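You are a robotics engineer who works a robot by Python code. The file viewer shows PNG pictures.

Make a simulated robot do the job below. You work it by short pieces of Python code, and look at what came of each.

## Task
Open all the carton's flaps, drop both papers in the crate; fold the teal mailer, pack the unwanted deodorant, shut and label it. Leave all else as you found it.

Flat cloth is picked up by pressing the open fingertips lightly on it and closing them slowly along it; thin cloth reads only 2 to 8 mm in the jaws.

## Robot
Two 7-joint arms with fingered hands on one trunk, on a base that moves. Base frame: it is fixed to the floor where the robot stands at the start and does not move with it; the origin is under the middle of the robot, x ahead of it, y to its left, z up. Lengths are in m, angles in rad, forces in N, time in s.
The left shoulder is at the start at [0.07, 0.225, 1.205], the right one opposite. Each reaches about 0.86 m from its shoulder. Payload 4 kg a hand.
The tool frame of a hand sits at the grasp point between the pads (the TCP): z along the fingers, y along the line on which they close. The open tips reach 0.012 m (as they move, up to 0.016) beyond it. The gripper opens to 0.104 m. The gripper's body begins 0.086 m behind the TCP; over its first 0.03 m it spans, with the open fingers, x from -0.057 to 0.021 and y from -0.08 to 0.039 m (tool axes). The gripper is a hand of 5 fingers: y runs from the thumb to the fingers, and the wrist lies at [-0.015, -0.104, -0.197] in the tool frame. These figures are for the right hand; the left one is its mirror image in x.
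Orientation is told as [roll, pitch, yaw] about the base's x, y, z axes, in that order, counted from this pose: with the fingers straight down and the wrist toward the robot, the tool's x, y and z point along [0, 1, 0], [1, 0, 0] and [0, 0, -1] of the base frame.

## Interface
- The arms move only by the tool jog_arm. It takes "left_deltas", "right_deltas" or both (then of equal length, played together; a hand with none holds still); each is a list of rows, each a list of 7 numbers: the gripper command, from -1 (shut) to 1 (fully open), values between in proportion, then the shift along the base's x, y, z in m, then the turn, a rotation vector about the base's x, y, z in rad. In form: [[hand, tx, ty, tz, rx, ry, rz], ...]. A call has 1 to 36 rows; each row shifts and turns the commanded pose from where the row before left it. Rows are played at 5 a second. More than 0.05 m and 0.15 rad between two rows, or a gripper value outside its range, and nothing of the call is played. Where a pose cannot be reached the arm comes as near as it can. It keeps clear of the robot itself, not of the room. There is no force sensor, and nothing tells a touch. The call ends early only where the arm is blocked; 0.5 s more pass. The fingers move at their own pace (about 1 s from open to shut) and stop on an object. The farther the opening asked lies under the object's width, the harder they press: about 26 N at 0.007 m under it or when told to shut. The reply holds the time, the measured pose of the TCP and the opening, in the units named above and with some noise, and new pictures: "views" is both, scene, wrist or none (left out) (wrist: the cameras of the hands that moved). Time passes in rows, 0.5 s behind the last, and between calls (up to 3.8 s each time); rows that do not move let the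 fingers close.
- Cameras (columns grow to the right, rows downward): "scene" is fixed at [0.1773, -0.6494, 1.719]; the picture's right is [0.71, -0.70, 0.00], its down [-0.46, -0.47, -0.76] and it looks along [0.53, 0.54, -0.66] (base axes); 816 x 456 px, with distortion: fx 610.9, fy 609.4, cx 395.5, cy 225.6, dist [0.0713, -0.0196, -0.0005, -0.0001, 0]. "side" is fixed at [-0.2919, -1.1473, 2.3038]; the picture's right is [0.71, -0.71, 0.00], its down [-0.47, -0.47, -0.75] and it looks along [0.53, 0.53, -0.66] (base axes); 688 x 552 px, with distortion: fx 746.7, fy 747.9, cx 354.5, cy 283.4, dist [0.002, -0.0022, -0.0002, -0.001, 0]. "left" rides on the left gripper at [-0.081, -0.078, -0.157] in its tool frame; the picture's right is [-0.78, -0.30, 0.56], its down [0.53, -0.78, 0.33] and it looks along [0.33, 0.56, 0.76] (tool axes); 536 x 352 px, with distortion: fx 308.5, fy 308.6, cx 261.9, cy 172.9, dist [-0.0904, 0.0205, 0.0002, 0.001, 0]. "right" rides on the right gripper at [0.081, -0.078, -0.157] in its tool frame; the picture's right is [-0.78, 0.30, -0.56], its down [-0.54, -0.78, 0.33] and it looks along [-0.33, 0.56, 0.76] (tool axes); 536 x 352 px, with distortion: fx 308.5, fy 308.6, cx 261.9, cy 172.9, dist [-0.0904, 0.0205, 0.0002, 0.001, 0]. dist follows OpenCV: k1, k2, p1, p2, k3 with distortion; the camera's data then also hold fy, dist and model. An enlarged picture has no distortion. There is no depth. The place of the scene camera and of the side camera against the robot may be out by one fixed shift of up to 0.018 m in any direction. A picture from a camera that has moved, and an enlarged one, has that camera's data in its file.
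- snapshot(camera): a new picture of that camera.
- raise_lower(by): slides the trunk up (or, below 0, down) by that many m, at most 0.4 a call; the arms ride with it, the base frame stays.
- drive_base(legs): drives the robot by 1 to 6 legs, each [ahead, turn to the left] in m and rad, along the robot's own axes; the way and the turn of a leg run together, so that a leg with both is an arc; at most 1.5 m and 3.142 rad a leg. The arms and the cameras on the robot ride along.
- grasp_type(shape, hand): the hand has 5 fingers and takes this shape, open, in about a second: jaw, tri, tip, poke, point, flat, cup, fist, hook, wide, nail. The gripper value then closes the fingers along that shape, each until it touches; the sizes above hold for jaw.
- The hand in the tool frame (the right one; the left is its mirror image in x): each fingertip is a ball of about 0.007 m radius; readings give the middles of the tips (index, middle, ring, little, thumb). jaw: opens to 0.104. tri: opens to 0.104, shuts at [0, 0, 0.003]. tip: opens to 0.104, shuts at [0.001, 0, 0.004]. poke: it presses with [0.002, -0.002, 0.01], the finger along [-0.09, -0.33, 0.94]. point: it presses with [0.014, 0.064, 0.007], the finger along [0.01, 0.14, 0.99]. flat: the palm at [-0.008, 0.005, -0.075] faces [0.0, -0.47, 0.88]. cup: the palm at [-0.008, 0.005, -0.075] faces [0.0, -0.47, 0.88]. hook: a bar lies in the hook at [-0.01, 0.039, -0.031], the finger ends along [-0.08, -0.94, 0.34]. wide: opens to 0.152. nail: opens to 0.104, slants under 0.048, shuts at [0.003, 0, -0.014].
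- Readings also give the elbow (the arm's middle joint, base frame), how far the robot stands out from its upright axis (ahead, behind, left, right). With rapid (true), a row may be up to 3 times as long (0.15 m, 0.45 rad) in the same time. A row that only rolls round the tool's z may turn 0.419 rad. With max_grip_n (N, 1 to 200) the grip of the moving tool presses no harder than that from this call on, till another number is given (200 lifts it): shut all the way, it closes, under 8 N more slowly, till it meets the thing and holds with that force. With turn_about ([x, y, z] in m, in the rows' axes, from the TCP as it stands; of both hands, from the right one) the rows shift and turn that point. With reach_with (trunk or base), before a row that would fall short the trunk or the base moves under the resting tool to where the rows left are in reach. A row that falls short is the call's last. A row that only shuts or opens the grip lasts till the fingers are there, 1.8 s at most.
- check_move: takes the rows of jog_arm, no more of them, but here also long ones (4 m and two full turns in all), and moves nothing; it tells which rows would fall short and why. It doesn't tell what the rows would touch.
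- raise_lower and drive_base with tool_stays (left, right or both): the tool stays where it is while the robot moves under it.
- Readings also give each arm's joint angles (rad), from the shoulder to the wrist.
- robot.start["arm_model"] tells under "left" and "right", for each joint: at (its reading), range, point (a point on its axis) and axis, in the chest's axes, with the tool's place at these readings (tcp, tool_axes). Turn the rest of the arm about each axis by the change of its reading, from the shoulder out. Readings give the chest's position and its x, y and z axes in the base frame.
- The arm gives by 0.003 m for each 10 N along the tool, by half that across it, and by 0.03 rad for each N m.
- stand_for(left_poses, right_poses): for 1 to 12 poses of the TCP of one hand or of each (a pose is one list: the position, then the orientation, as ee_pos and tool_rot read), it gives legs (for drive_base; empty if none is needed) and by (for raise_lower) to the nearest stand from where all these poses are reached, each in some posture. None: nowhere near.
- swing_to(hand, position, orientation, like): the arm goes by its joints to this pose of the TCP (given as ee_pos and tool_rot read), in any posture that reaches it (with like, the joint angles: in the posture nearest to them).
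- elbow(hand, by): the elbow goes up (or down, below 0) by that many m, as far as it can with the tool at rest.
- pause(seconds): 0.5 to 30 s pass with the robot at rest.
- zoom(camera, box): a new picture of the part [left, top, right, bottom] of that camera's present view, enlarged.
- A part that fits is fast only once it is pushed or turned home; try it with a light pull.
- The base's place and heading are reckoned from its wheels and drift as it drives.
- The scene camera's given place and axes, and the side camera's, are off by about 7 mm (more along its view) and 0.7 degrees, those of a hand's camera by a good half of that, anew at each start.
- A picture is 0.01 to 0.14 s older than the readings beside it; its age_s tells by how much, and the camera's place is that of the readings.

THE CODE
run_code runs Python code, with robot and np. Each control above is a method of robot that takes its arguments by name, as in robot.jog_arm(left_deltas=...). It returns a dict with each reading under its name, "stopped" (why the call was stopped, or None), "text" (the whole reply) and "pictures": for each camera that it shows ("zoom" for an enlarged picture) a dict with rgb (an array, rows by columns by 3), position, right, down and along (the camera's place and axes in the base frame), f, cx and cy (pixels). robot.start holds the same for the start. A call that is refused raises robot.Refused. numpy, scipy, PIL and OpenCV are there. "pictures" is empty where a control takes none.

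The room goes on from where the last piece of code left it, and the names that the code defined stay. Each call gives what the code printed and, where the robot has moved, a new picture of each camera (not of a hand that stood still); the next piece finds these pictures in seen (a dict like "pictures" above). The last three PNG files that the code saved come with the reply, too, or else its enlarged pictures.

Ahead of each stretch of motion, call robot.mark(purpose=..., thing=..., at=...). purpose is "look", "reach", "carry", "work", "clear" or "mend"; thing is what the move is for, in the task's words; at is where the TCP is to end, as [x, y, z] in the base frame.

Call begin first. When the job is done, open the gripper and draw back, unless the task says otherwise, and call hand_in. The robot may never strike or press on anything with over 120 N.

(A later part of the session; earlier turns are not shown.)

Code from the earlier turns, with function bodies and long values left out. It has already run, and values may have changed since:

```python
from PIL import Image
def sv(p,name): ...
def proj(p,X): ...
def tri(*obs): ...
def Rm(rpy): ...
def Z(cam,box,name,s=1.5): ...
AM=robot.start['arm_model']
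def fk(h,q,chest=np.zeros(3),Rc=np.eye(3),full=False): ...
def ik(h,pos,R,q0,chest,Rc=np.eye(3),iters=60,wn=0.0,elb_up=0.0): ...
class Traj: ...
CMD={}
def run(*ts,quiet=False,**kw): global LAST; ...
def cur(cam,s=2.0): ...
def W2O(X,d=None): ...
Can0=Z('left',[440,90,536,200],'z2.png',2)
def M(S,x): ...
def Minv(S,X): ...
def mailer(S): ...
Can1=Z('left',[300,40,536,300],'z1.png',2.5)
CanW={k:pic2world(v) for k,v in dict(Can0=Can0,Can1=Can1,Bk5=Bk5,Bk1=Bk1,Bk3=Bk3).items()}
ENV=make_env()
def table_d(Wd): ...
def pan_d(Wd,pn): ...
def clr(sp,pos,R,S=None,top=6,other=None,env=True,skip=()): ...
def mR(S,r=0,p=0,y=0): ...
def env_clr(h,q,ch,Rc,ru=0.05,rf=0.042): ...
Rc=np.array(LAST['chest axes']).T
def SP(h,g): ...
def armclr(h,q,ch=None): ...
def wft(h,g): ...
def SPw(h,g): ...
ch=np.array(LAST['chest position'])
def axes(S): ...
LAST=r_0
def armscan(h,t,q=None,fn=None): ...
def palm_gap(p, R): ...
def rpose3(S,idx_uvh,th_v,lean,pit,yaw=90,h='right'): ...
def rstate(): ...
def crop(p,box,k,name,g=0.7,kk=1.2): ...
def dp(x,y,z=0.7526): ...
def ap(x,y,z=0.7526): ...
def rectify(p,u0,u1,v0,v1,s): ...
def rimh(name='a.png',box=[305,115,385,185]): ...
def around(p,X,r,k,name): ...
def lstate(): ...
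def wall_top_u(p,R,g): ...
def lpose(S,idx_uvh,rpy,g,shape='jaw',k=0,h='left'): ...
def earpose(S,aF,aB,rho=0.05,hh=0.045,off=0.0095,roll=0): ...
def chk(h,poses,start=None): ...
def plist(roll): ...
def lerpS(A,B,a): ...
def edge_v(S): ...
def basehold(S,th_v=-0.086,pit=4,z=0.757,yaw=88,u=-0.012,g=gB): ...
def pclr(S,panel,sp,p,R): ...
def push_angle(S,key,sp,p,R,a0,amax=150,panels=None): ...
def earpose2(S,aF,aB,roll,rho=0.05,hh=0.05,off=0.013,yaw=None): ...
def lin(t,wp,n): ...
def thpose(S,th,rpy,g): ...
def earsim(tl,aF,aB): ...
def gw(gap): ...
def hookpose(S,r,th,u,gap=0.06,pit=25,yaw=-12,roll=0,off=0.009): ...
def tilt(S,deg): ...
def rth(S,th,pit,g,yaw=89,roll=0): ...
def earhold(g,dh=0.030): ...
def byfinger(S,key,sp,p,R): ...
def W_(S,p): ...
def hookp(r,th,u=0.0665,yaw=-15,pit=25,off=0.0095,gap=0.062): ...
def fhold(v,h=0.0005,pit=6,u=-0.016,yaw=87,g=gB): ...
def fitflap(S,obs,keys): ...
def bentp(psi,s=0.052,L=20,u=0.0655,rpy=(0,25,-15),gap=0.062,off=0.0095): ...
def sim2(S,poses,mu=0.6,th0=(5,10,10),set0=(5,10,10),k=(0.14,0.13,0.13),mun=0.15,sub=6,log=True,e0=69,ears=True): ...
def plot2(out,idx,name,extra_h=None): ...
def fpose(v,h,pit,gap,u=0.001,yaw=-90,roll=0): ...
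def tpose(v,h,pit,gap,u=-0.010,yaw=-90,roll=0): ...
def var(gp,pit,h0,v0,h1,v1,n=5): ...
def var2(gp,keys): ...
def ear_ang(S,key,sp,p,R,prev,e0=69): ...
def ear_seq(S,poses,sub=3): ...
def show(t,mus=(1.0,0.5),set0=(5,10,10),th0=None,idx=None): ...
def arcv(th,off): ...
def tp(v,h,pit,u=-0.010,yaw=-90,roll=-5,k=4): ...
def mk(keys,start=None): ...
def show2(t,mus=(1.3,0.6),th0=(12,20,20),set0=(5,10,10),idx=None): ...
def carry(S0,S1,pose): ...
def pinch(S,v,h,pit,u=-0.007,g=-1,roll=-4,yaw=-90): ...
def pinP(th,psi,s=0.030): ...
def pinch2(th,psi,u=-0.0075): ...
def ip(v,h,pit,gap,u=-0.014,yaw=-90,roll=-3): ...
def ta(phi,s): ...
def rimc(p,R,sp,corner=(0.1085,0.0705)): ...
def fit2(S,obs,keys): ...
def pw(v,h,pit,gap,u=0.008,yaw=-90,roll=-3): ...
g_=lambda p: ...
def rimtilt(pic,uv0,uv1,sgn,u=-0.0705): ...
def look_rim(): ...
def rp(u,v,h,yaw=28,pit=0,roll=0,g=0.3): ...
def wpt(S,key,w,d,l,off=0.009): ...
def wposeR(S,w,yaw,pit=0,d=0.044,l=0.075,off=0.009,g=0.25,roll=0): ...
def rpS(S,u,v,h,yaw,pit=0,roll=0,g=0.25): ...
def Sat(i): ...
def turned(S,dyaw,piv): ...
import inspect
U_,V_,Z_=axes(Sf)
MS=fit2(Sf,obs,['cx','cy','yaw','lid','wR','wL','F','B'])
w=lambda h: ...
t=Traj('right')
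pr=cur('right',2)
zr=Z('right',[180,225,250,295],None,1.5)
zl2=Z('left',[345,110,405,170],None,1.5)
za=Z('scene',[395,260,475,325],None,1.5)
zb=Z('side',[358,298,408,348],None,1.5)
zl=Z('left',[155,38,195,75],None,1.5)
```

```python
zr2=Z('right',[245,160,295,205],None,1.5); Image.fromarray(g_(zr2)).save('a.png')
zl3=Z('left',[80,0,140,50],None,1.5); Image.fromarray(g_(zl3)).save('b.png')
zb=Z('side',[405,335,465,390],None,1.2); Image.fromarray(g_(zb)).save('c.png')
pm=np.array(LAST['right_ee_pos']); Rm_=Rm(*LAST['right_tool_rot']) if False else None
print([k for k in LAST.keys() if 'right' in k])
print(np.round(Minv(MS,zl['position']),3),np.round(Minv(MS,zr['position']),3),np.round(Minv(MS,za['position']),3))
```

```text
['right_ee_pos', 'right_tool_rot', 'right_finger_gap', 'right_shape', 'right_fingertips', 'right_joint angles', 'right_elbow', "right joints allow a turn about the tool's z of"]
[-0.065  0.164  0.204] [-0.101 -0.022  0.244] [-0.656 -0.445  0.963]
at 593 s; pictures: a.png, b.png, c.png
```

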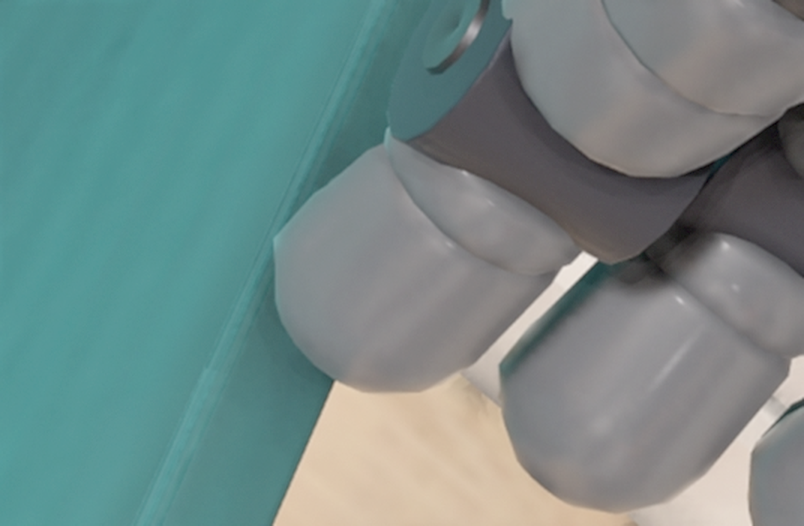

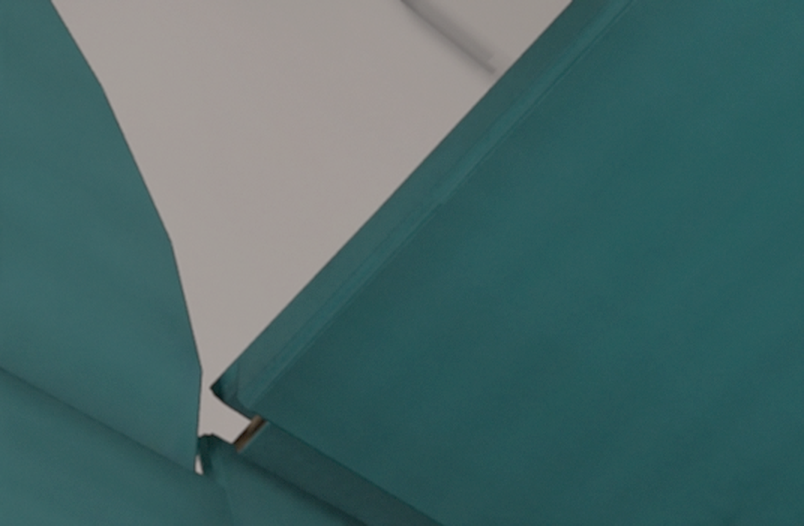

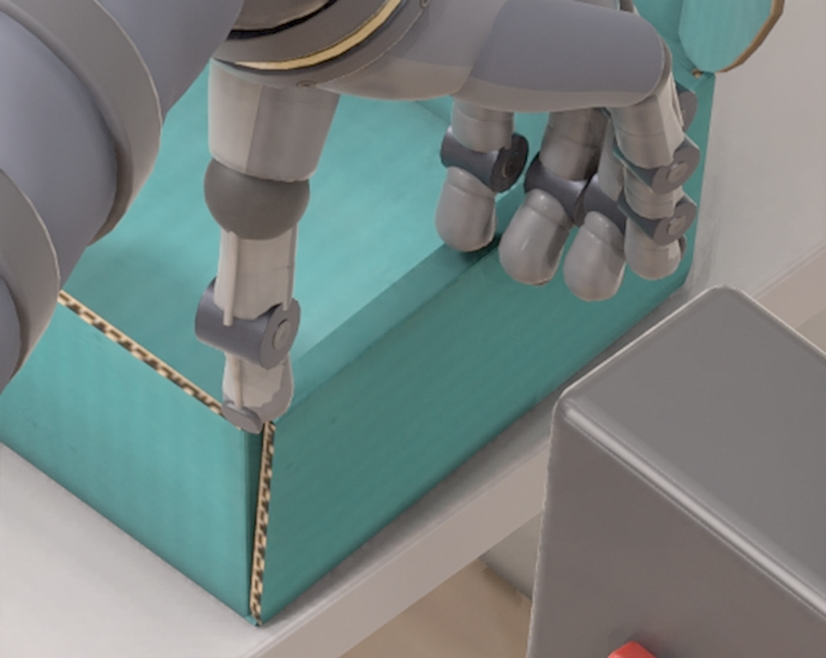

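```python
rstate()
for n,p in (('a.png',CanW),('b.png',Can0),('c.png',Can1)):
    print(p['rgb'].shape,np.round(p['position'],3),np.round(p['along'],2)); Image.fromarray(g_(p)).save(n)
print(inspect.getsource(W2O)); print({k:(np.round(v[0],3).tolist()) for k,v in ENV.items()})
```

```text
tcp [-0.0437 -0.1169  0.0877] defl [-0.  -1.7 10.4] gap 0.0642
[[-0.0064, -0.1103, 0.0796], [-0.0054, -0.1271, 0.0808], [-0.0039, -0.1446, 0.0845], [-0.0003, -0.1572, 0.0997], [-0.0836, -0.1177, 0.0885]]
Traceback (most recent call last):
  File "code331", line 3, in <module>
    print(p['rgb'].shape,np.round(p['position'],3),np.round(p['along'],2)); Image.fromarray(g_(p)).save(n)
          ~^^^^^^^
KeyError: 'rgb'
at 593 s; pictures: none, as the robot has not moved
```

```python
for k,p in CanW.items(): print(k,p['rgb'].shape,np.round(p['position'],3),np.round(p['along'],2))
Image.fromarray(g_(CanW['Can0'])).save('a.png'); Image.fromarray(g_(CanW['Can1'])).save('b.png'); Image.fromarray(g_(CanW['Bk5'])).save('c.png')
print({k:(np.round(v[0],3).tolist(),np.round(v[1],2).tolist(),np.round(v[3],3).tolist()) for k,v in ENV.items() if k[:4]=='cart'})
```

```text
Can0 (702, 1072, 3) [0.554 0.304 1.279] [ 0.65  0.05 -0.76]
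Can1 (878, 1340, 3) [0.559 0.264 1.218] [ 0.59 -0.28 -0.76]
Bk5 (880, 1340, 3) [0.487 0.325 1.099] [ 0.63 -0.18 -0.76]
Bk1 (878, 1340, 3) [0.485 0.174 1.227] [ 0.54  0.34 -0.77]
Bk3 (880, 1340, 3) [0.504 0.34  1.098] [ 0.49 -0.42 -0.76]
{'cartR': ([0.567, 0.081, 0.925], [1.0, -0.04, 0.0], [[-0.127, -0.175], [0.127, -0.175], [0.127, 0.0], [-0.127, 0.0]]), 'cartF': ([0.7, 0.241, 0.925], [0.04, 1.0, 0.0], [[-0.165, -0.175], [0.165, -0.175], [0.165, 0.0], [-0.165, 0.0]]), 'cartN': ([0.447, 0.251, 0.925], [0.04, 1.0, 0.0], [[-0.165, -0.175], [0.165, -0.175], [0.165, 0.0], [-0.165, 0.0]])}
at 593 s; pictures: a.png, b.png, c.png
```

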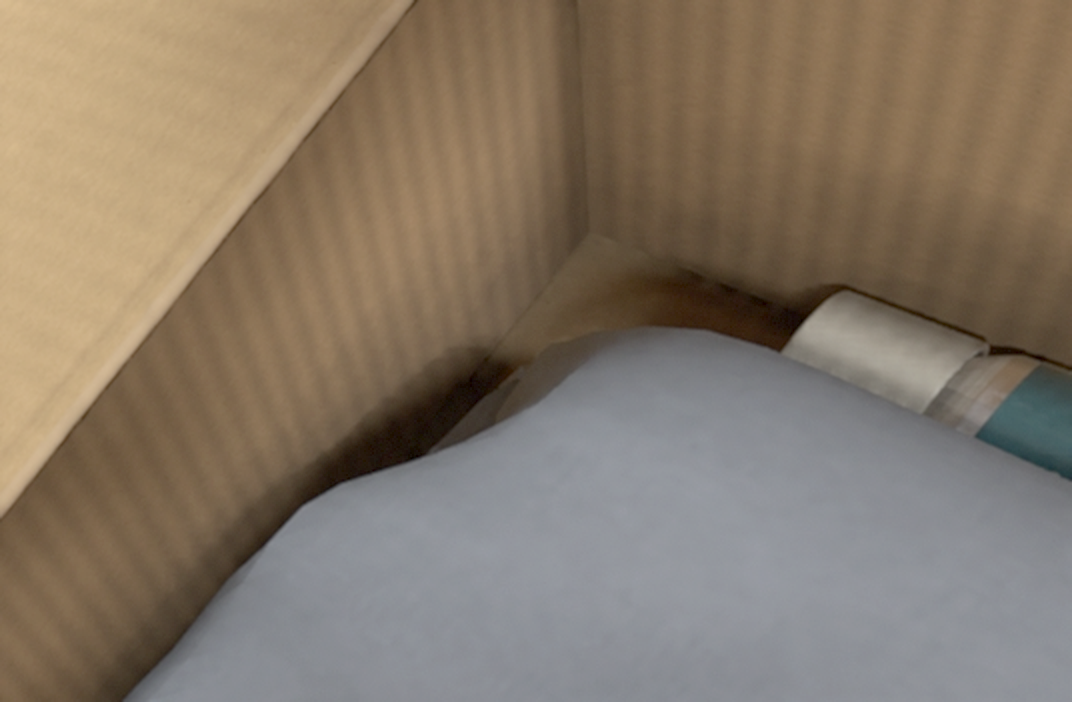

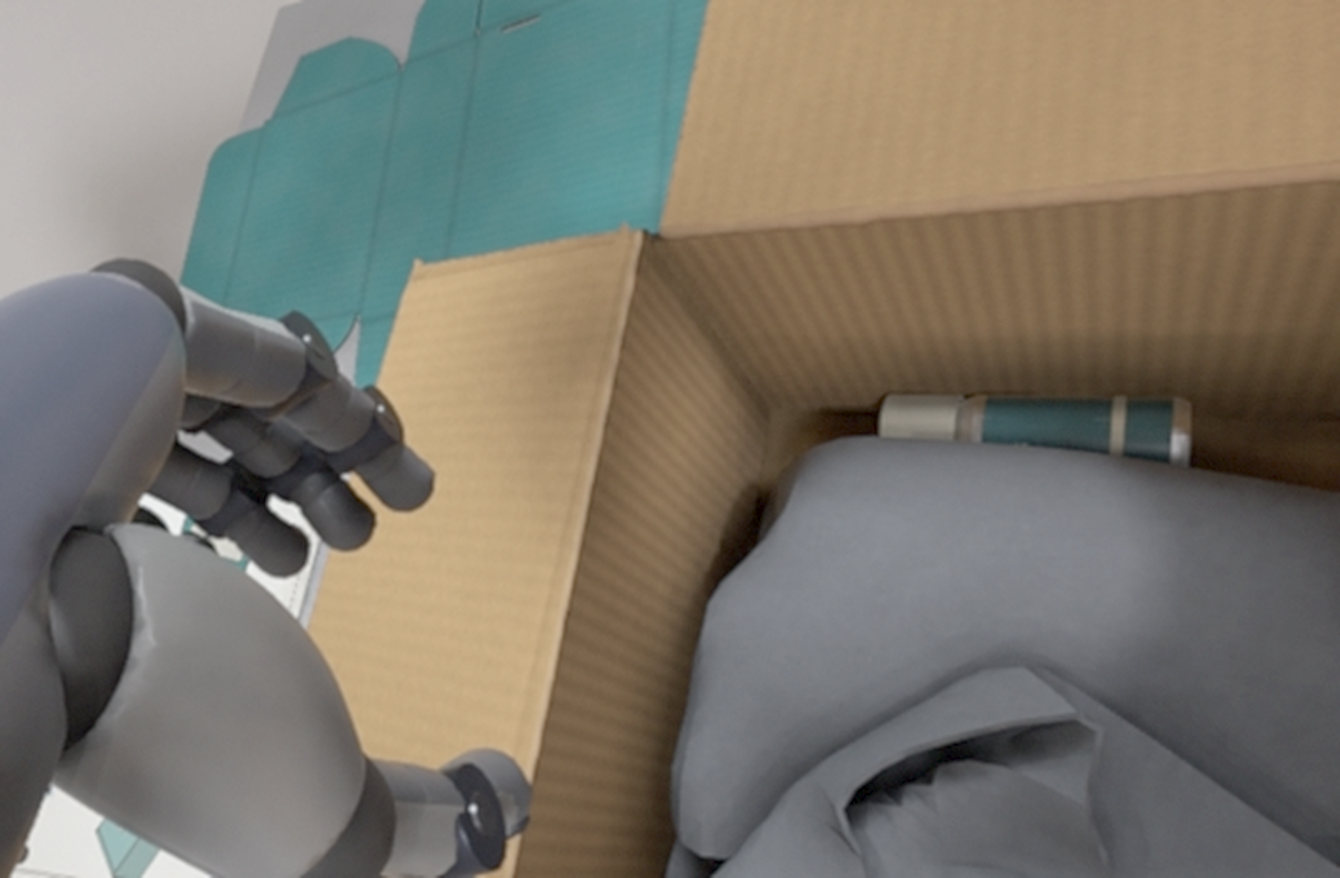

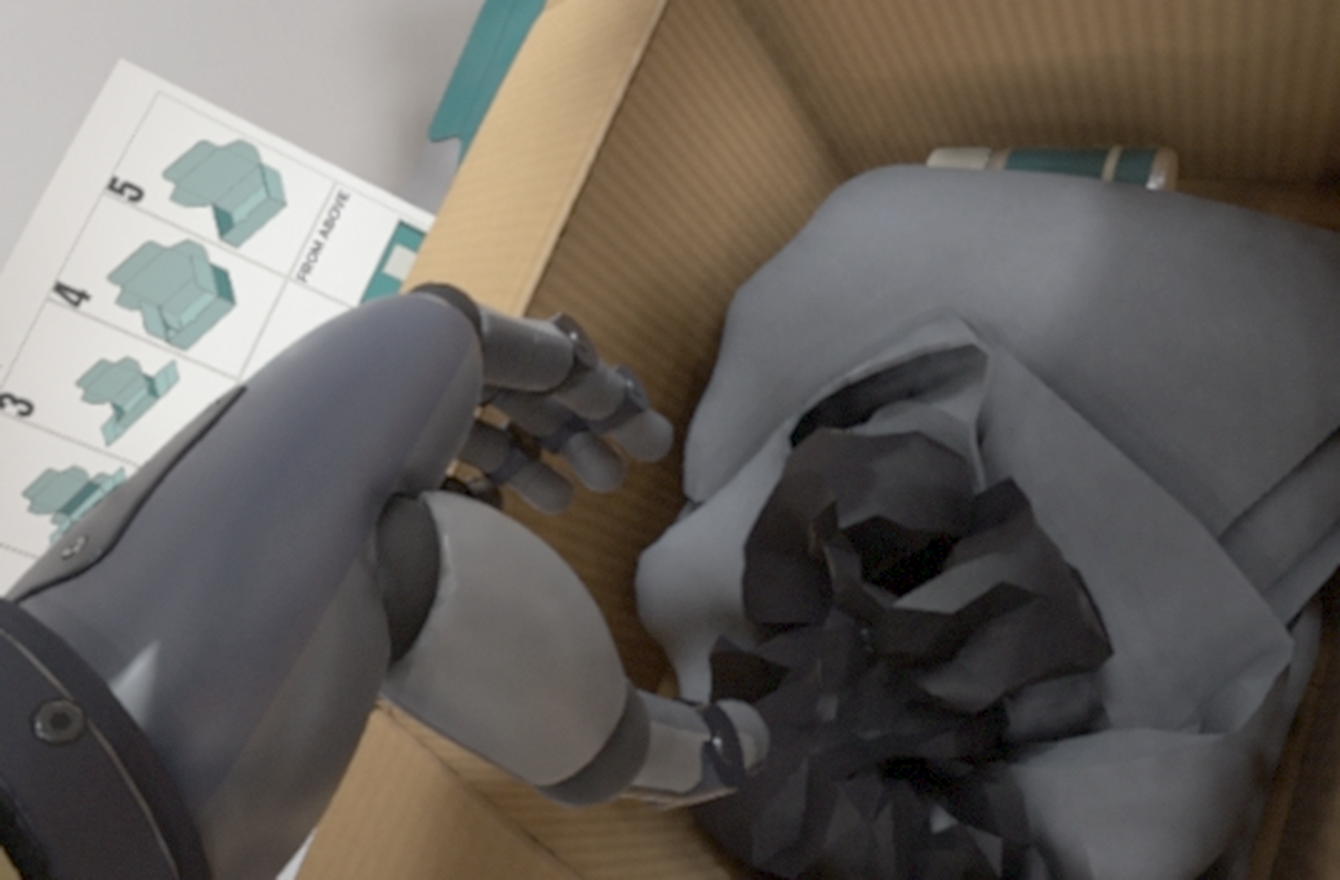

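```python
pL,RL,gL=CMD['left']
gO=gw(0.046)
t=Traj('left'); t.add(pL,RL,-0.75); t.add(pL,RL,gO); t.add(pL+[0,0,0.004],RL,gO); lin(t,(pL+[-0.004,0.002,0.03],RL,gO),2)
for i in (2,4): print(clr(SPw('left',gO),t.p[i],RL,MS,top=5))
robot.mark(purpose='clear',thing='teal mailer: left wall',at=list(map(float,t.p[-1])))
run(t,views='none')
za=Z('scene',[395,260,475,325],None,1.5); Image.fromarray(g_(za)).save('a.png')
zb=Z('side',[358,298,408,348],None,1.5); Image.fromarray(g_(zb)).save('b.png')
pl=cur('left',2); Image.fromarray(g_(pl)).save('c.png')
```

```text
9.1 lid palm+ | 9.2 base midN+ | 10.7 base idxN+ | 11.2 L2 mid3- | 11.4 L2 idx3-
10.3 L2 mid3- | 10.5 L2 idx3- | 12.0 L2 ring3- | 12.4 lid palm+ | 14.0 eBL mid3+
TEXT: ["left joints allow a turn about the tool's z of: [0.524, -0.175]"]
t 596.7 stopped None chest [0.3429, 0.058, 1.301] base [0.3462, 0.0576, -0.084]
  left wide pos [0.8275, -0.0694, 0.8123] rpy [ -2.4  10.7 -89.6] gap 0.0429 err mm [0.3 0.4 0.1] deg [-0.3 -0.6 -0.3]
    q [1.054, 0.066, -1.665, 1.044, -1.688, 0.824, 2.602] elbow [0.7223, 0.253, 1.1359]
at 597 s; pictures: scene, left, side, a.png, b.png, c.png
```

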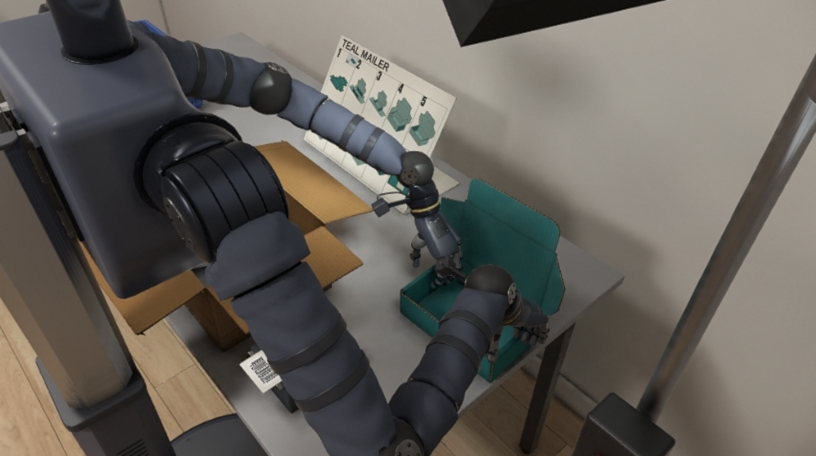

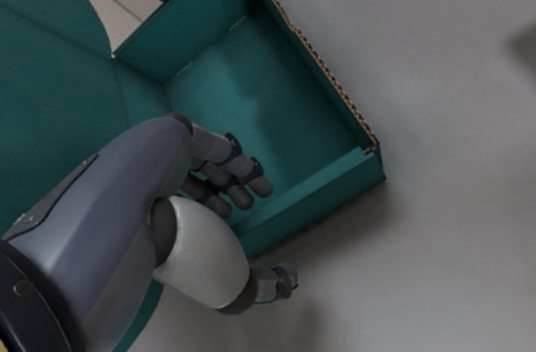

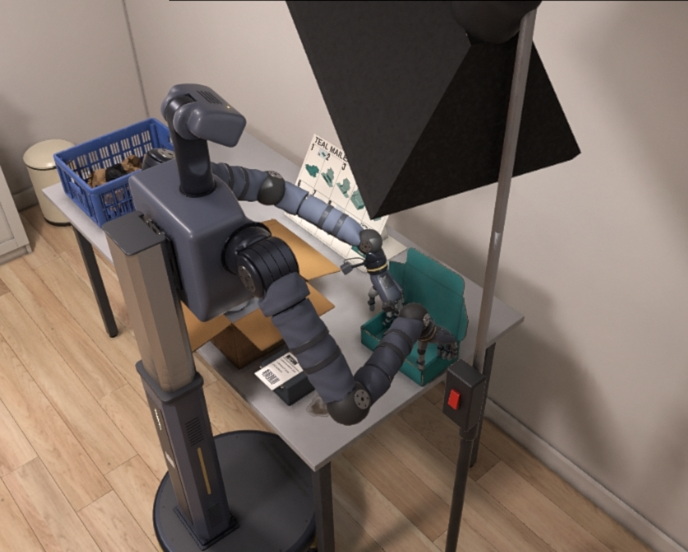

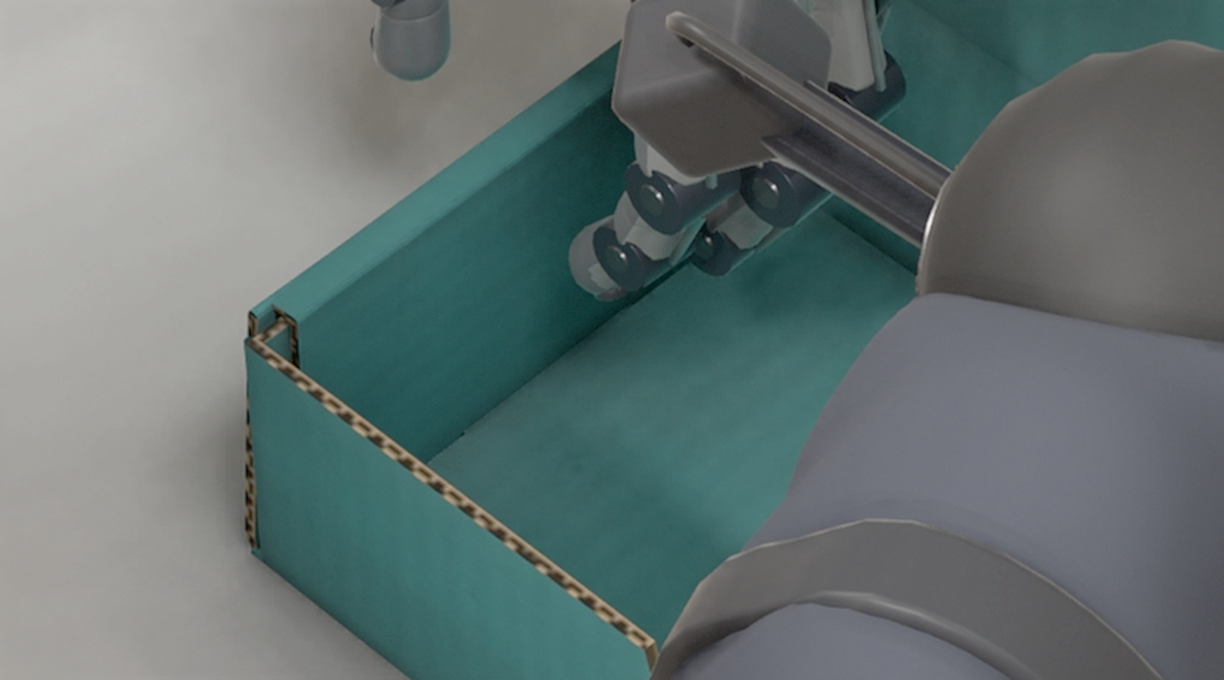

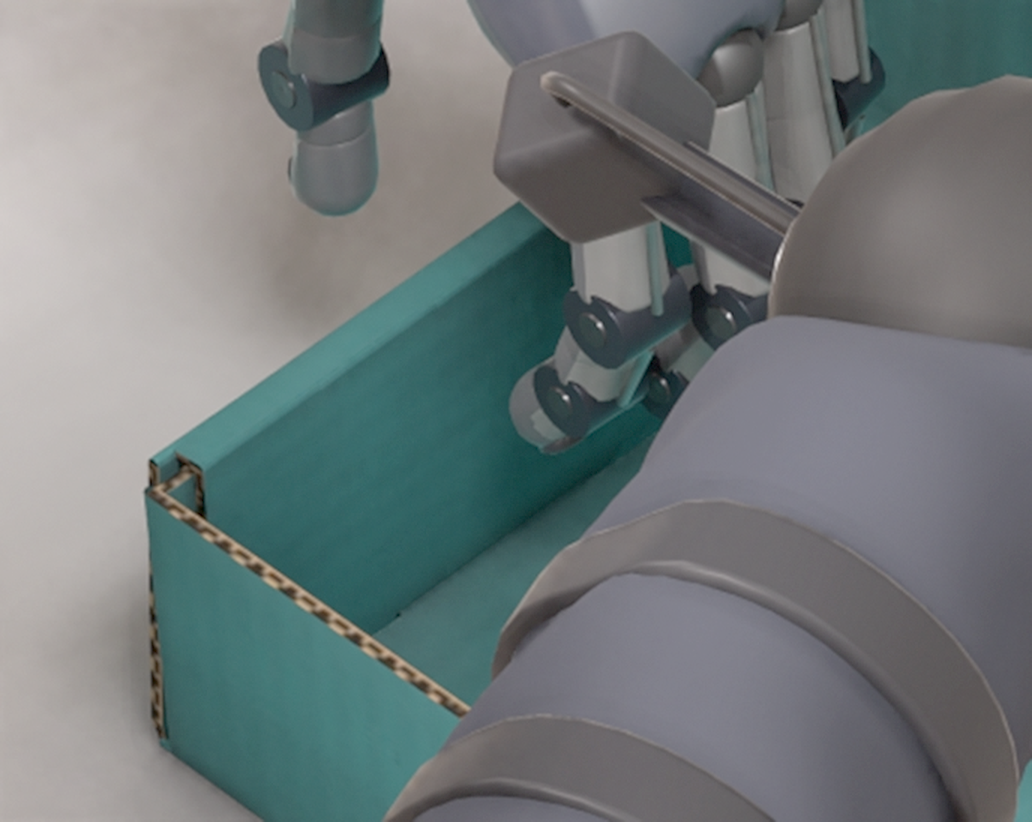

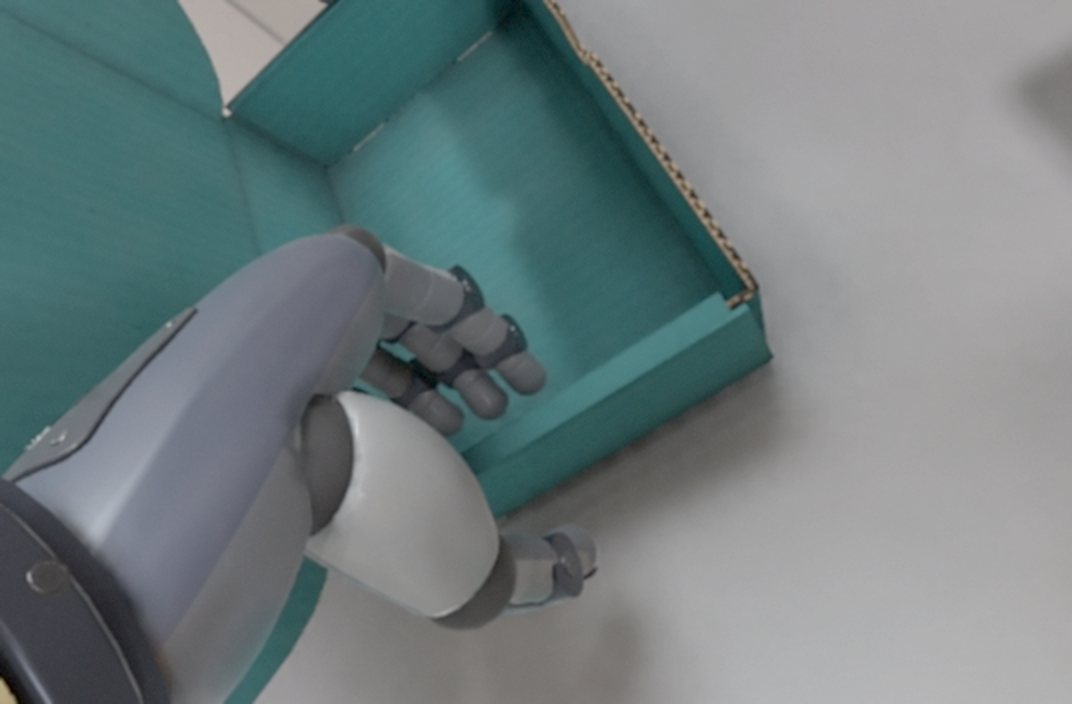

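```python
s1=cur('scene',1.5); s2=Z('side',[100,150,400,450],None,1.2)
sv(s1,'a.png'); sv(s2,'b.png')
print(ch,np.round(Rc,2)); print({k:v for k,v in LAST.items() if 'stand' in k or 'chest' in k or 'trunk' in k})
```

```text
[0.3457 0.0572 1.3018] [[ 1.    0.08  0.  ]
 [-0.08  1.   -0.  ]
 [-0.    0.    1.  ]]
{'trunk travel left (down, up)': [-0.796, 0.144], 'stands out': [0.562, 0.27, 0.308, 0.527], 'chest position': [0.3429, 0.058, 1.301], 'chest axes': [[0.9964, -0.0842, 0.0024], [0.0842, 0.9964, -0.0009], [-0.0023, 0.0011, 1.0]]}
at 597 s; pictures: a.png, b.png
```

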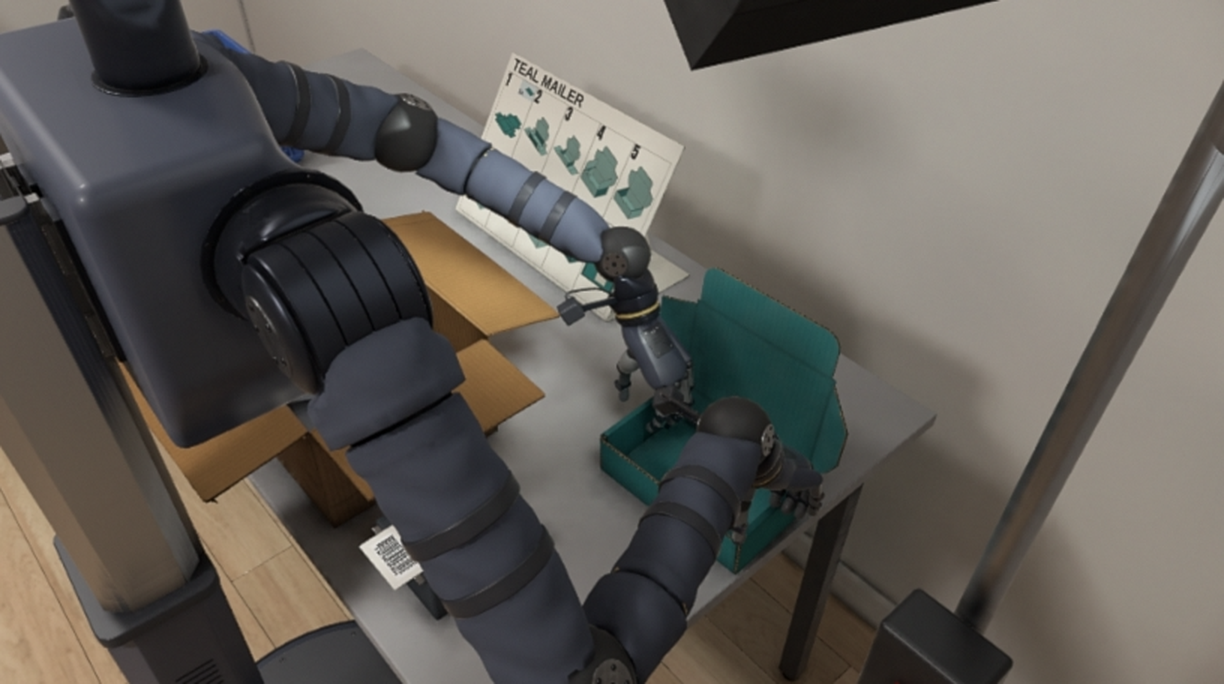

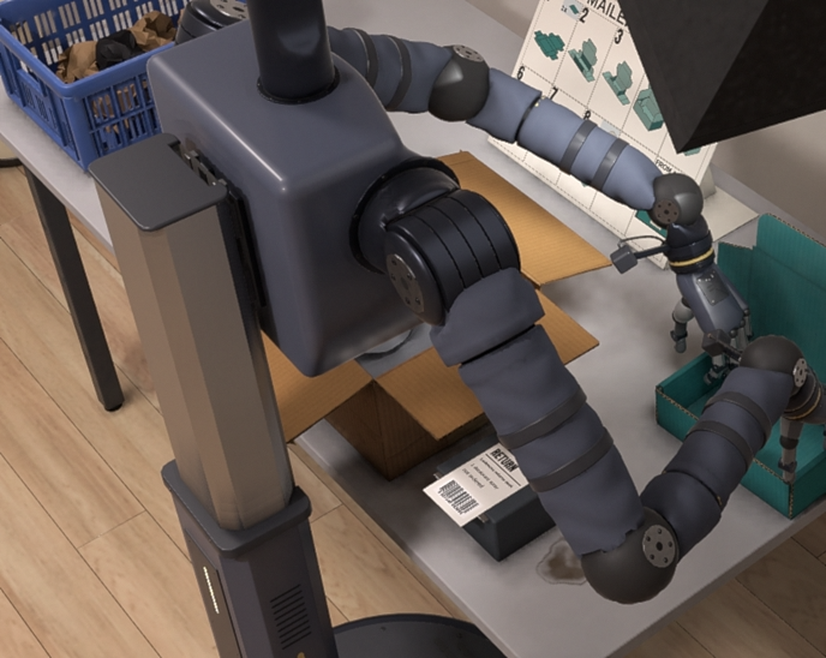

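```python
print(tri((s1,(185,447)),(s2,(312,376))))
print(tri((s1,(85,195)),(s2,(283,188))))
print(tri((s1,(207,501)),(s2,(287,443))))
print(AM['left']['range'])
```

```text
(array([ 0.2908, -0.0519,  1.1356]), [0.0002, 0.0002])
(array([ 0.2937, -0.064 ,  1.3825]), [0.0013, 0.0013])
(array([0.3169, 0.092 , 0.9079]), [0.0006, 0.0006])
[[-1.15192, 2.96706], [-0.40143, 2.56563], [-2.56563, 2.56563], [0.03491, 2.51327], [-2.86234, 2.86234], [-2.00713, 2.00713], [-3.00197, 3.00197]]
at 597 s; pictures: none, as the robot has not moved
```

```python
ch=np.array(LAST['chest position']); Rc=np.array(LAST['chest axes']).T
qL=np.array(LAST['left_joint angles']); qR=np.array(LAST['right_joint angles'])
pRm=np.array(LAST['right_ee_pos']); oR=(SP('right',0.25),pRm,Rm(LAST['right_tool_rot']))
def cl2(sp,pos,R,S,other=None):
    C_,r_,n_=sp; Wd=pos+C_@R.T; out={}
    pans=dict(mailer(S)); pans.update(ENV)
    for nm,pn in pans.items(): out[nm]=pan_d(Wd,pn)[0]-r_
    out['table']=table_d(Wd)-r_
    if other is not None:
        (C2,r2,_),p2,R2=other; W2=p2+C2@R2.T; out['other']=(np.linalg.norm(Wd[:,None]-W2[None],axis=2)-r2).min(1)-r_
    return out,Wd
res=[]
for gap in (0.004,0.025):
  sp=SPw('left',gw(gap)); n_=sp[2]
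  tipm=np.array([x in('idx3','mid3','idxN','midN') for x in n_])
  for yaw in (-90,-75,-62):
    for pit in (-25,-32,-40):
      for roll in (-8,0,8):
        for u in (-0.015,0.005):
          R=mR(MS,roll,pit,yaw); f=wft('left',gw(gap))
          h=0.016+max(0,-(R@(f[4]-f[0]))[2]-0.003)
          p=M(MS,[u,-0.099,h])-R@f[0]
          Wb=Minv(MS,p+sp[0]@R.T); low=Wb[:,2]-sp[1]<0.072
          lead=(Wb[:,1]-sp[1]); lt=lead[tipm&low].min(); lo=lead[~tipm&low].min()
          p=p+V_*(-0.1058-lt)
          o,_=cl2(sp,p,R,MS,oR); m=min((v.min(),k) for k,v in o.items() if k not in('R','R1','R2','eFR','eBR','table','base'))
          fl=o['base'].min()
          for dz in (0,-0.04,-0.08,-0.12,-0.16):
              r=ik('left',p,R,qL,ch+[0,0,dz],Rc)
              if r[1]<0.001 and r[0][3]>0.45: break
          else: dz=None
          if dz is not None and m[0]>0.004 and lo-lt>0.001: res.append((dz,gap,yaw,pit,roll,u,round(h,3),round((lo-lt)*1000,1),round(m[0]*1000),m[1],round(fl*1000,1),np.round(r[0],2).tolist()))
res.sort(key=lambda r:(-r[0],-r[8]))
for r in res[:25]: print(r)
```

```text
(-0.04, 0.004, -62, -32, -8, 0.005, np.float64(0.023), np.float64(1.3), 10, 'other', np.float64(1.3), [0.6, -0.38, -0.87, 0.49, -1.19, 0.28, 1.47])
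(-0.08, 0.004, -62, -32, -8, -0.015, np.float64(0.023), np.float64(1.3), 11, 'other', np.float64(1.3), [0.64, -0.2, -1.23, 0.88, -2.14, 0.14, 2.8])
(-0.08, 0.004, -75, -32, -8, -0.015, np.float64(0.023), np.float64(1.0), 9, 'other', np.float64(1.3), [0.7, -0.28, -1.09, 0.65, -1.27, 0.43, 1.77])
(-0.08, 0.004, -75, -32, -8, 0.005, np.float64(0.023), np.float64(1.0), 6, 'lid', np.float64(1.3), [0.74, -0.34, -1.0, 0.48, -1.19, 0.51, 1.61])
at 597 s; pictures: none, as the robot has not moved
```

```python
gap=0.004; gP=gw(gap); spP=SPw('left',gP); fP=wft('left',gP); DZ=0.07
RP=mR(MS,-6,-32,-68)
def lp2(dv,h=0.026,u=-0.010):
    p=M(MS,[u,-0.099,h])-RP@fP[0]
    Wb=Minv(MS,p+spP[0]@RP.T); low=Wb[:,2]-spP[1]<0.072; lt=(Wb[:,1]-spP[1])[low].min()
    return p+V_*(-0.1058-lt+dv),RP,gP
U_,V_,Z_=axes(MS)
for dv,dz in ((0,0),(0.015,0),(0.03,0),(0.03,0.035),(0.03,DZ),(0.045,DZ),(0.045,0.035),(0.045,0)):
    w=lp2(dv); print(dv,dz,np.round(Minv(MS,w[0]+[0,0,dz]),3),clr(spP,w[0]+[0,0,dz],RP,MS,top=5,other=oR))
pL,RL,gL=CMD['left']
w=lp2(0.04); A_=(w[0]+[0,0,DZ],RP,gP)
t=Traj('left').via([(pL+Z_*0.038-U_*0.008,RL,gL),(M(MS,[-0.012,0.04,0.108]),mR(MS,-4,-12,-80),gw(0.02)),A_],v=0.04,w=0.14,smooth=0.02)
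for i,(p,R,g) in enumerate(zip(t.p,t.R,t.g)): print(i,np.round(Minv(MS,p),3),clr(SPw('left',g),p,R,MS,top=3,other=oR))
sc,q=armscan('left',t); print(sc,np.round(q,2))
r=ik('left',*lp2(-0.004)[:2],q,ch-[0,0,DZ],Rc); print(np.round(r[0],2),r[1],env_clr('left',r[0],ch-[0,0,DZ],Rc),np.round(r[3],3))
r=ik('right',CMD['right'][0],CMD['right'][1],qR,ch-[0,0,DZ],Rc); print(np.round(r[0],2),r[1],armclr('right',r[0],ch-[0,0,DZ]),np.round(r[3],3))
print(robot.check_move(left_deltas=t.rows())['text'][:400])
```

```text
0 0 [-0.008 -0.085  0.024] 1.7 R2 idxN- | 2.7 R2 idx2- | 4.0 R2 idx3- | 4.6 base thN+ | 5.7 eFR idxN+
0.015 0 [-0.008 -0.07   0.024] 4.6 base thN+ | 6.9 table thN+ | 7.7 base th3+ | 10.0 table th3+ | 15.7 base midN+
0.03 0 [-0.008 -0.055  0.024] 4.6 base thN+ | 6.9 table thN+ | 7.7 base th3+ | 10.0 table th3+ | 11.7 L1 collar-
0.03 0.035 [-0.008 -0.055  0.059] 28.9 other idx2+ | 29.4 other mid1+ | 29.9 other idx1+ | 30.1 other mid2+ | 30.8 other idx3+
0.03 0.07 [-0.008 -0.055  0.094] 20.8 other idx1+ | 21.6 other idx2+ | 24.1 other mid1+ | 24.2 other mid2+ | 25.6 other idx3+
0.045 0.07 [-0.008 -0.04   0.094] 34.2 other idx1+ | 34.7 lid lit1+ | 34.7 lid lit2+ | 34.9 other idx2+ | 36.4 lid palm+
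0.045 0.035 [-0.008 -0.04   0.059] 31.9 lid lit1+ | 31.9 lid lit2+ | 33.7 lid lit3+ | 33.7 lid palm+ | 34.4 B lit3+
0.045 0 [-0.008 -0.04   0.024] 4.6 base thN+ | 6.3 L1 collar- | 6.3 L2 collar- | 6.9 table thN+ | 7.7 base th3+
0 [0.002 0.12  0.061] 9.4 L2 mid3- | 9.5 L2 idx3- | 11.1 L2 ring3-
1 [-0.002  0.12   0.08 ] 9.5 L1 mid3+ | 9.5 L2 mid3- | 9.8 L1 idx3-
2 [-0.006  0.11   0.099] 26.5 L1 mid3- | 26.5 L2 mid3- | 26.7 lid palm+
3 [-0.008  0.088  0.103] 23.7 L thN- | 23.7 L1 thN- | 24.0 L1 th3-
4 [-0.01   0.066  0.105] 26.8 L1 thN- | 26.8 L2 thN- | 29.8 lid palm+
5 [-0.011  0.043  0.107] 31.6 lid palm+ | 34.4 lid lit1+ | 35.1 lid lit2+
6 [-0.011  0.018  0.104] 32.8 lid palm+ | 34.3 lid lit1+ | 35.0 lid lit2+
7 [-0.01  -0.008  0.1  ] 33.9 lid palm+ | 34.0 lid lit1+ | 34.7 lid lit2+
8 [-0.008 -0.034  0.096] 34.4 lid lit1+ | 34.6 lid lit2+ | 35.5 lid palm+
9 [-0.008 -0.045  0.094] 29.7 other idx1+ | 30.4 other idx2+ | 33.4 other mid1+
[109, 125, 138, 129, 118, 104, 88, 69, 55, 58] [ 0.94 -0.07 -1.8   0.96 -1.68 -0.11  2.89]
[ 0.96 -0.22 -1.88  0.8  -1.57 -0.14  2.89] 0.004876993630020985 (22, 'flapFar') [0.68  0.164 1.045]
[ 0.12  0.82 -0.31  1.95  0.57 -1.28  0.37] 7.932485932262135e-05 (124, 236) [ 0.42  -0.412  1.005]
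every row is in reach
left fingertips at the last pose, as now bent (base frame): [[0.827, -0.263, 0.858], [0.843, -0.257, 0.857], [0.857, -0.251, 0.859], [0.871, -0.241, 0.869], [0.812, -0.213, 0.826]]
at 597 s; pictures: scene, side
```

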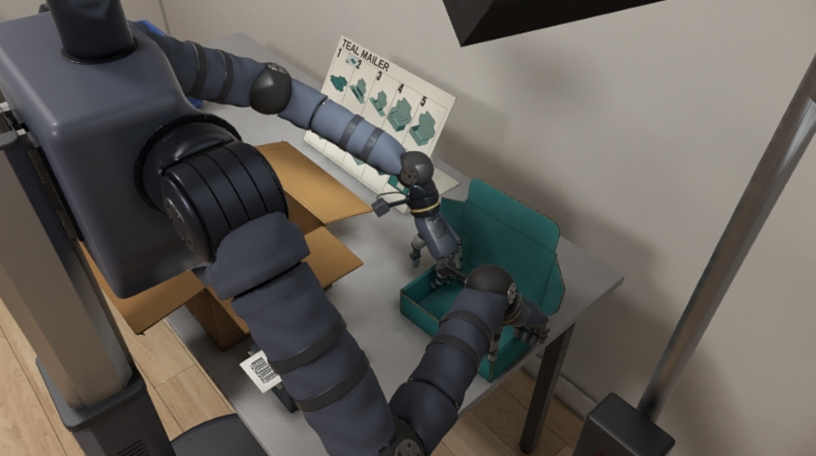

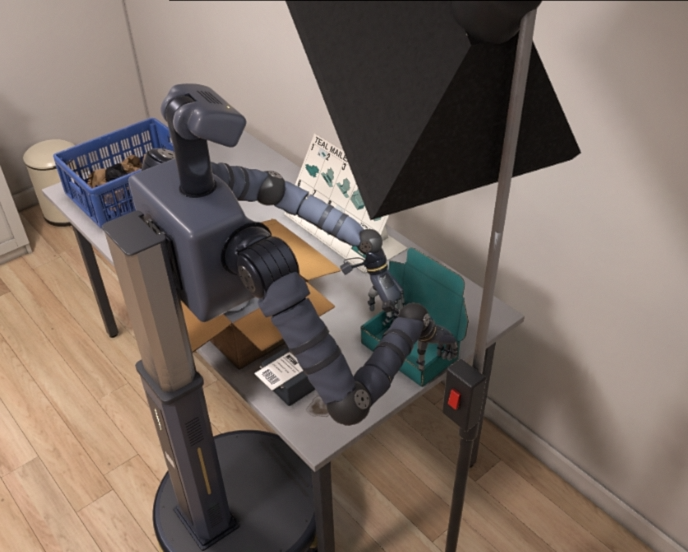

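```python
w=lp2(0.033); A_=(w[0]+[0,0,0.078],RP,gP)
tL=Traj('left').via([(pL+Z_*0.038-U_*0.008,RL,gL),(M(MS,[-0.012,0.04,0.108]),mR(MS,-4,-12,-80),gw(0.02)),A_],v=0.04,w=0.14,smooth=0.02)
wr=lambda h,v=-0.1095: rpS(MS,-0.005,v,h,0,8,-5,0.25)
tR=Traj('right'); lin(tR,wr(0.074),3)
robot.mark(purpose='reach',thing='teal mailer: right inner wall',at=list(map(float,lp2(0)[0])))
run(tL,tR,views='none')
q=np.array(LAST['left_joint angles']); ch=np.array(LAST['chest position']); print(env_clr('left',q,ch-[0,0,0.07],Rc),clr(spP,CMD['left'][0]-[0,0,0.07],RP,MS,top=5,other=oR))
```

```text
TEXT: ["left joints allow a turn about the tool's z of: [0.0, 0.0]", "right joints allow a turn about the tool's z of: [3.665, -3.316]"]
t 599.0 stopped None chest [0.3445, 0.0584, 1.3006] base [0.3462, 0.0576, -0.084]
  left wide pos [0.8227, -0.2454, 0.8523] rpy [ -5.7 -32.7 -66.9] gap 0.007 err mm [ 2.4 -2.9 -1. ] deg [-0.5 -0.5  0.2]
    q [0.763, -0.072, -1.45, 0.967, -1.527, 0.073, 2.393] elbow [0.6589, 0.2119, 1.0678]
  right jaw pos [0.7849, -0.3058, 0.8394] rpy [-4.8  7.   1.1] gap 0.0648 err mm [-0.5  0.1  4.8] deg [ 0.3 -1.   0.1]
    q [0.054, 0.763, -0.34, 1.829, 0.487, -1.11, 0.344] elbow [0.4091, -0.3984, 1.0601]
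(-18, 'flapFar') 12.6 base thN+ | 14.9 table thN+ | 15.7 base th3+ | 18.0 table th3+ | 18.5 L1 collar-
at 599 s; pictures: scene, left, side
```

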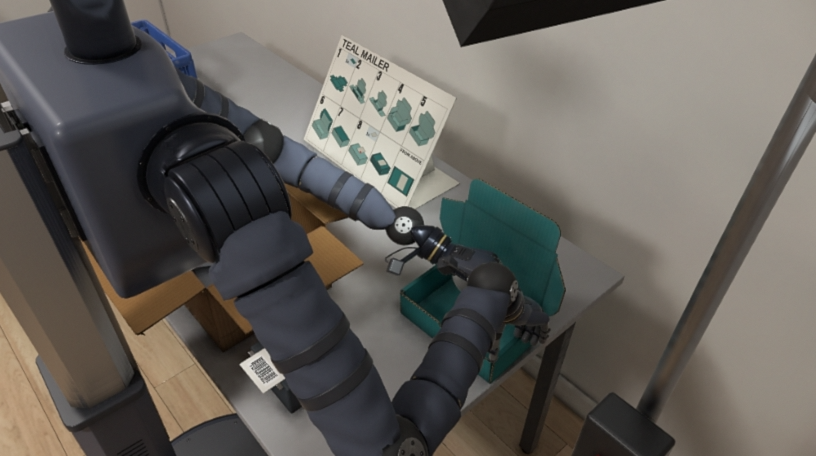

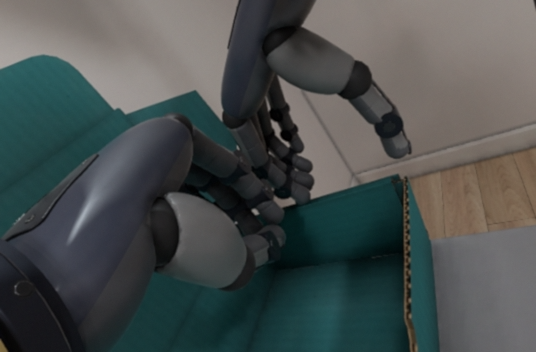

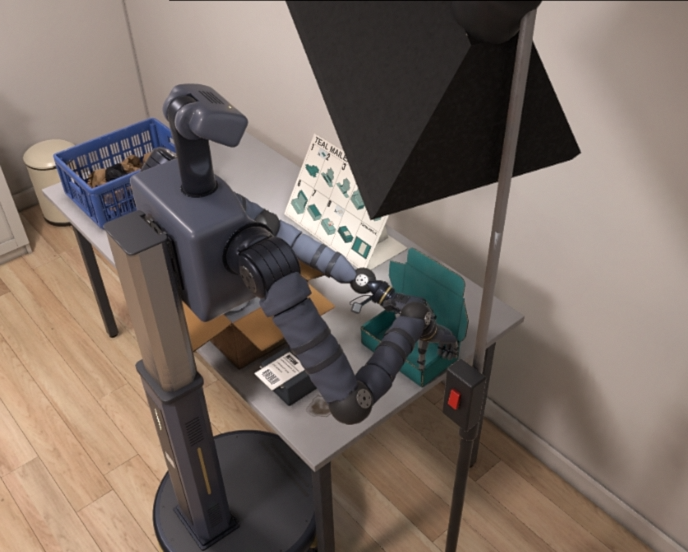

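```python
def swivel(h,pos,R,q,chest,steps,ds=0.06):
    out=[]; q=np.array(q,float)
    for i in range(abs(steps)):
        p,Rq,pt,ax=fk(h,q,chest,Rc,True); J=np.vstack([np.cross(ax,p-pt).T,ax.T]); n=np.linalg.svd(J)[2][-1]
        de=(fk(h,q+1e-3*n,chest,Rc,True)[2][3]-pt[3])/1e-3; n=n*np.sign(de[2])*np.sign(steps)
        r=ik(h,pos,R,q+n*ds*2,chest,Rc); q=r[0]; out.append((q.copy(),r[1],r[3]))
    return out
for DZ in (0.05,0.07,0.09):
    c2=ch-[0,0,DZ]; P=lp2(-0.004)[0]; r=ik('left',P,RP,q,c2,Rc); print('DZ',DZ,np.round(r[0],2),round(r[1],4),np.round(r[3],3),env_clr('left',r[0],c2,Rc))
    for qq,e,el in swivel('left',P,RP,r[0],c2,24)[3::4]: print('    ',np.round(qq,2),round(e,4),np.round(el,3),env_clr('left',qq,c2,Rc))
print('now')
for qq,e,el in swivel('left',CMD['left'][0],RP,q,ch,24)[3::4]: print('    ',np.round(qq,2),round(e,4),np.round(el,3),env_clr('left',qq,ch-[0,0,0.07],Rc))
za=Z('scene',[200,90,480,330],'a.png',1.3)
```

```text
DZ 0.05 [ 0.62 -0.32 -1.03  0.61 -1.3   0.28  1.69] 0.0 [0.609 0.142 1.006] (-1, 'flapR')
     [ 0.69 -0.29 -1.25  0.61 -0.92  0.21  1.55] 0.0 [0.626 0.148 1.015] (4, 'flapR')
     [ 0.74 -0.28 -1.41  0.61 -0.53  0.17  1.32] 0.0 [0.637 0.15  1.023] (9, 'flapR')
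     [ 0.78 -0.27 -1.53  0.61 -0.14  0.16  1.07] 0.0 [0.645 0.151 1.03 ] (14, 'flapR')
     [ 0.82 -0.27 -1.65  0.61  0.24  0.16  0.81] 0.0 [0.652 0.15  1.038] (19, 'cartF')
     [ 0.87 -0.28 -1.78  0.61  0.63  0.18  0.56] 0.0 [0.659 0.148 1.046] (24, 'cartF')
     [ 0.92 -0.29 -1.95  0.61  1.02  0.22  0.35] 0.0 [0.666 0.143 1.058] (31, 'flapR')
DZ 0.07 [ 0.68 -0.24 -1.23  0.75 -1.39  0.19  2.01] 0.0 [0.628 0.162 0.99 ] (-12, 'cartR')
     [ 0.76 -0.23 -1.41  0.75 -1.    0.12  1.82] 0.0 [0.645 0.165 1.002] (-5, 'flapFar')
     [ 0.8  -0.22 -1.5   0.75 -0.63  0.09  1.54] 0.0 [0.653 0.166 1.01 ] (0, 'flapFar')
     [ 0.82 -0.22 -1.57  0.75 -0.26  0.08  1.24] 0.0 [0.658 0.166 1.015] (4, 'cartF')
     [ 0.84 -0.22 -1.62  0.75  0.1   0.08  0.94] 0.0 [0.662 0.165 1.019] (7, 'flapFar')
     [ 0.87 -0.22 -1.68  0.75  0.47  0.08  0.63] 0.0 [0.666 0.164 1.024] (10, 'flapFar')
     [ 0.9  -0.23 -1.75  0.75  0.84  0.1   0.34] 0.0 [0.671 0.163 1.031] (14, 'flapFar')
DZ 0.09 [ 0.81 -0.18 -1.48  0.85 -1.54  0.08  2.45] 0.0001 [0.659 0.177 0.991] (-11, 'flapFar')
     [ 0.86 -0.18 -1.59  0.85 -1.18  0.02  2.21] 0.0 [0.67  0.177 1.002] (-3, 'flapFar')
     [ 0.87 -0.18 -1.61  0.85 -0.83  0.01  1.89] 0.0 [0.671 0.177 1.005] (-2, 'flapFar')
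     [ 0.88 -0.18 -1.62  0.85 -0.48  0.01  1.55] 0.0 [0.672 0.177 1.006] (-2, 'flapFar')
     [ 0.88 -0.18 -1.63  0.85 -0.14  0.01  1.22] 0.0 [0.673 0.177 1.006] (-1, 'flapFar')
     [ 0.89 -0.18 -1.64  0.85  0.21  0.01  0.88] 0.0 [0.673 0.176 1.007] (-1, 'flapFar')
     [ 0.89 -0.18 -1.64  0.85  0.55  0.01  0.55] 0.0 [0.674 0.176 1.008] (0, 'flapFar')
now
     [ 0.85 -0.06 -1.6   0.98 -1.16  0.    2.19] 0.0001 [0.675 0.215 1.084] (-8, 'flapFar')
     [ 0.85 -0.06 -1.61  0.98 -0.82  0.    1.85] 0.0 [0.675 0.215 1.084] (-8, 'flapFar')
     [ 0.85 -0.06 -1.61  0.98 -0.48  0.    1.52] 0.0 [0.675 0.215 1.084] (-8, 'flapFar')
     [ 0.85 -0.06 -1.61  0.98 -0.14  0.    1.18] 0.0 [0.675 0.215 1.084] (-8, 'flapFar')
     [ 0.85 -0.06 -1.61  0.98  0.2   0.    0.84] 0.0 [0.675 0.215 1.084] (-8, 'flapFar')
     [ 0.85 -0.06 -1.61  0.98  0.54  0.    0.5 ] 0.0 [0.675 0.215 1.084] (-8, 'flapFar')
at 599 s; pictures: a.png
```

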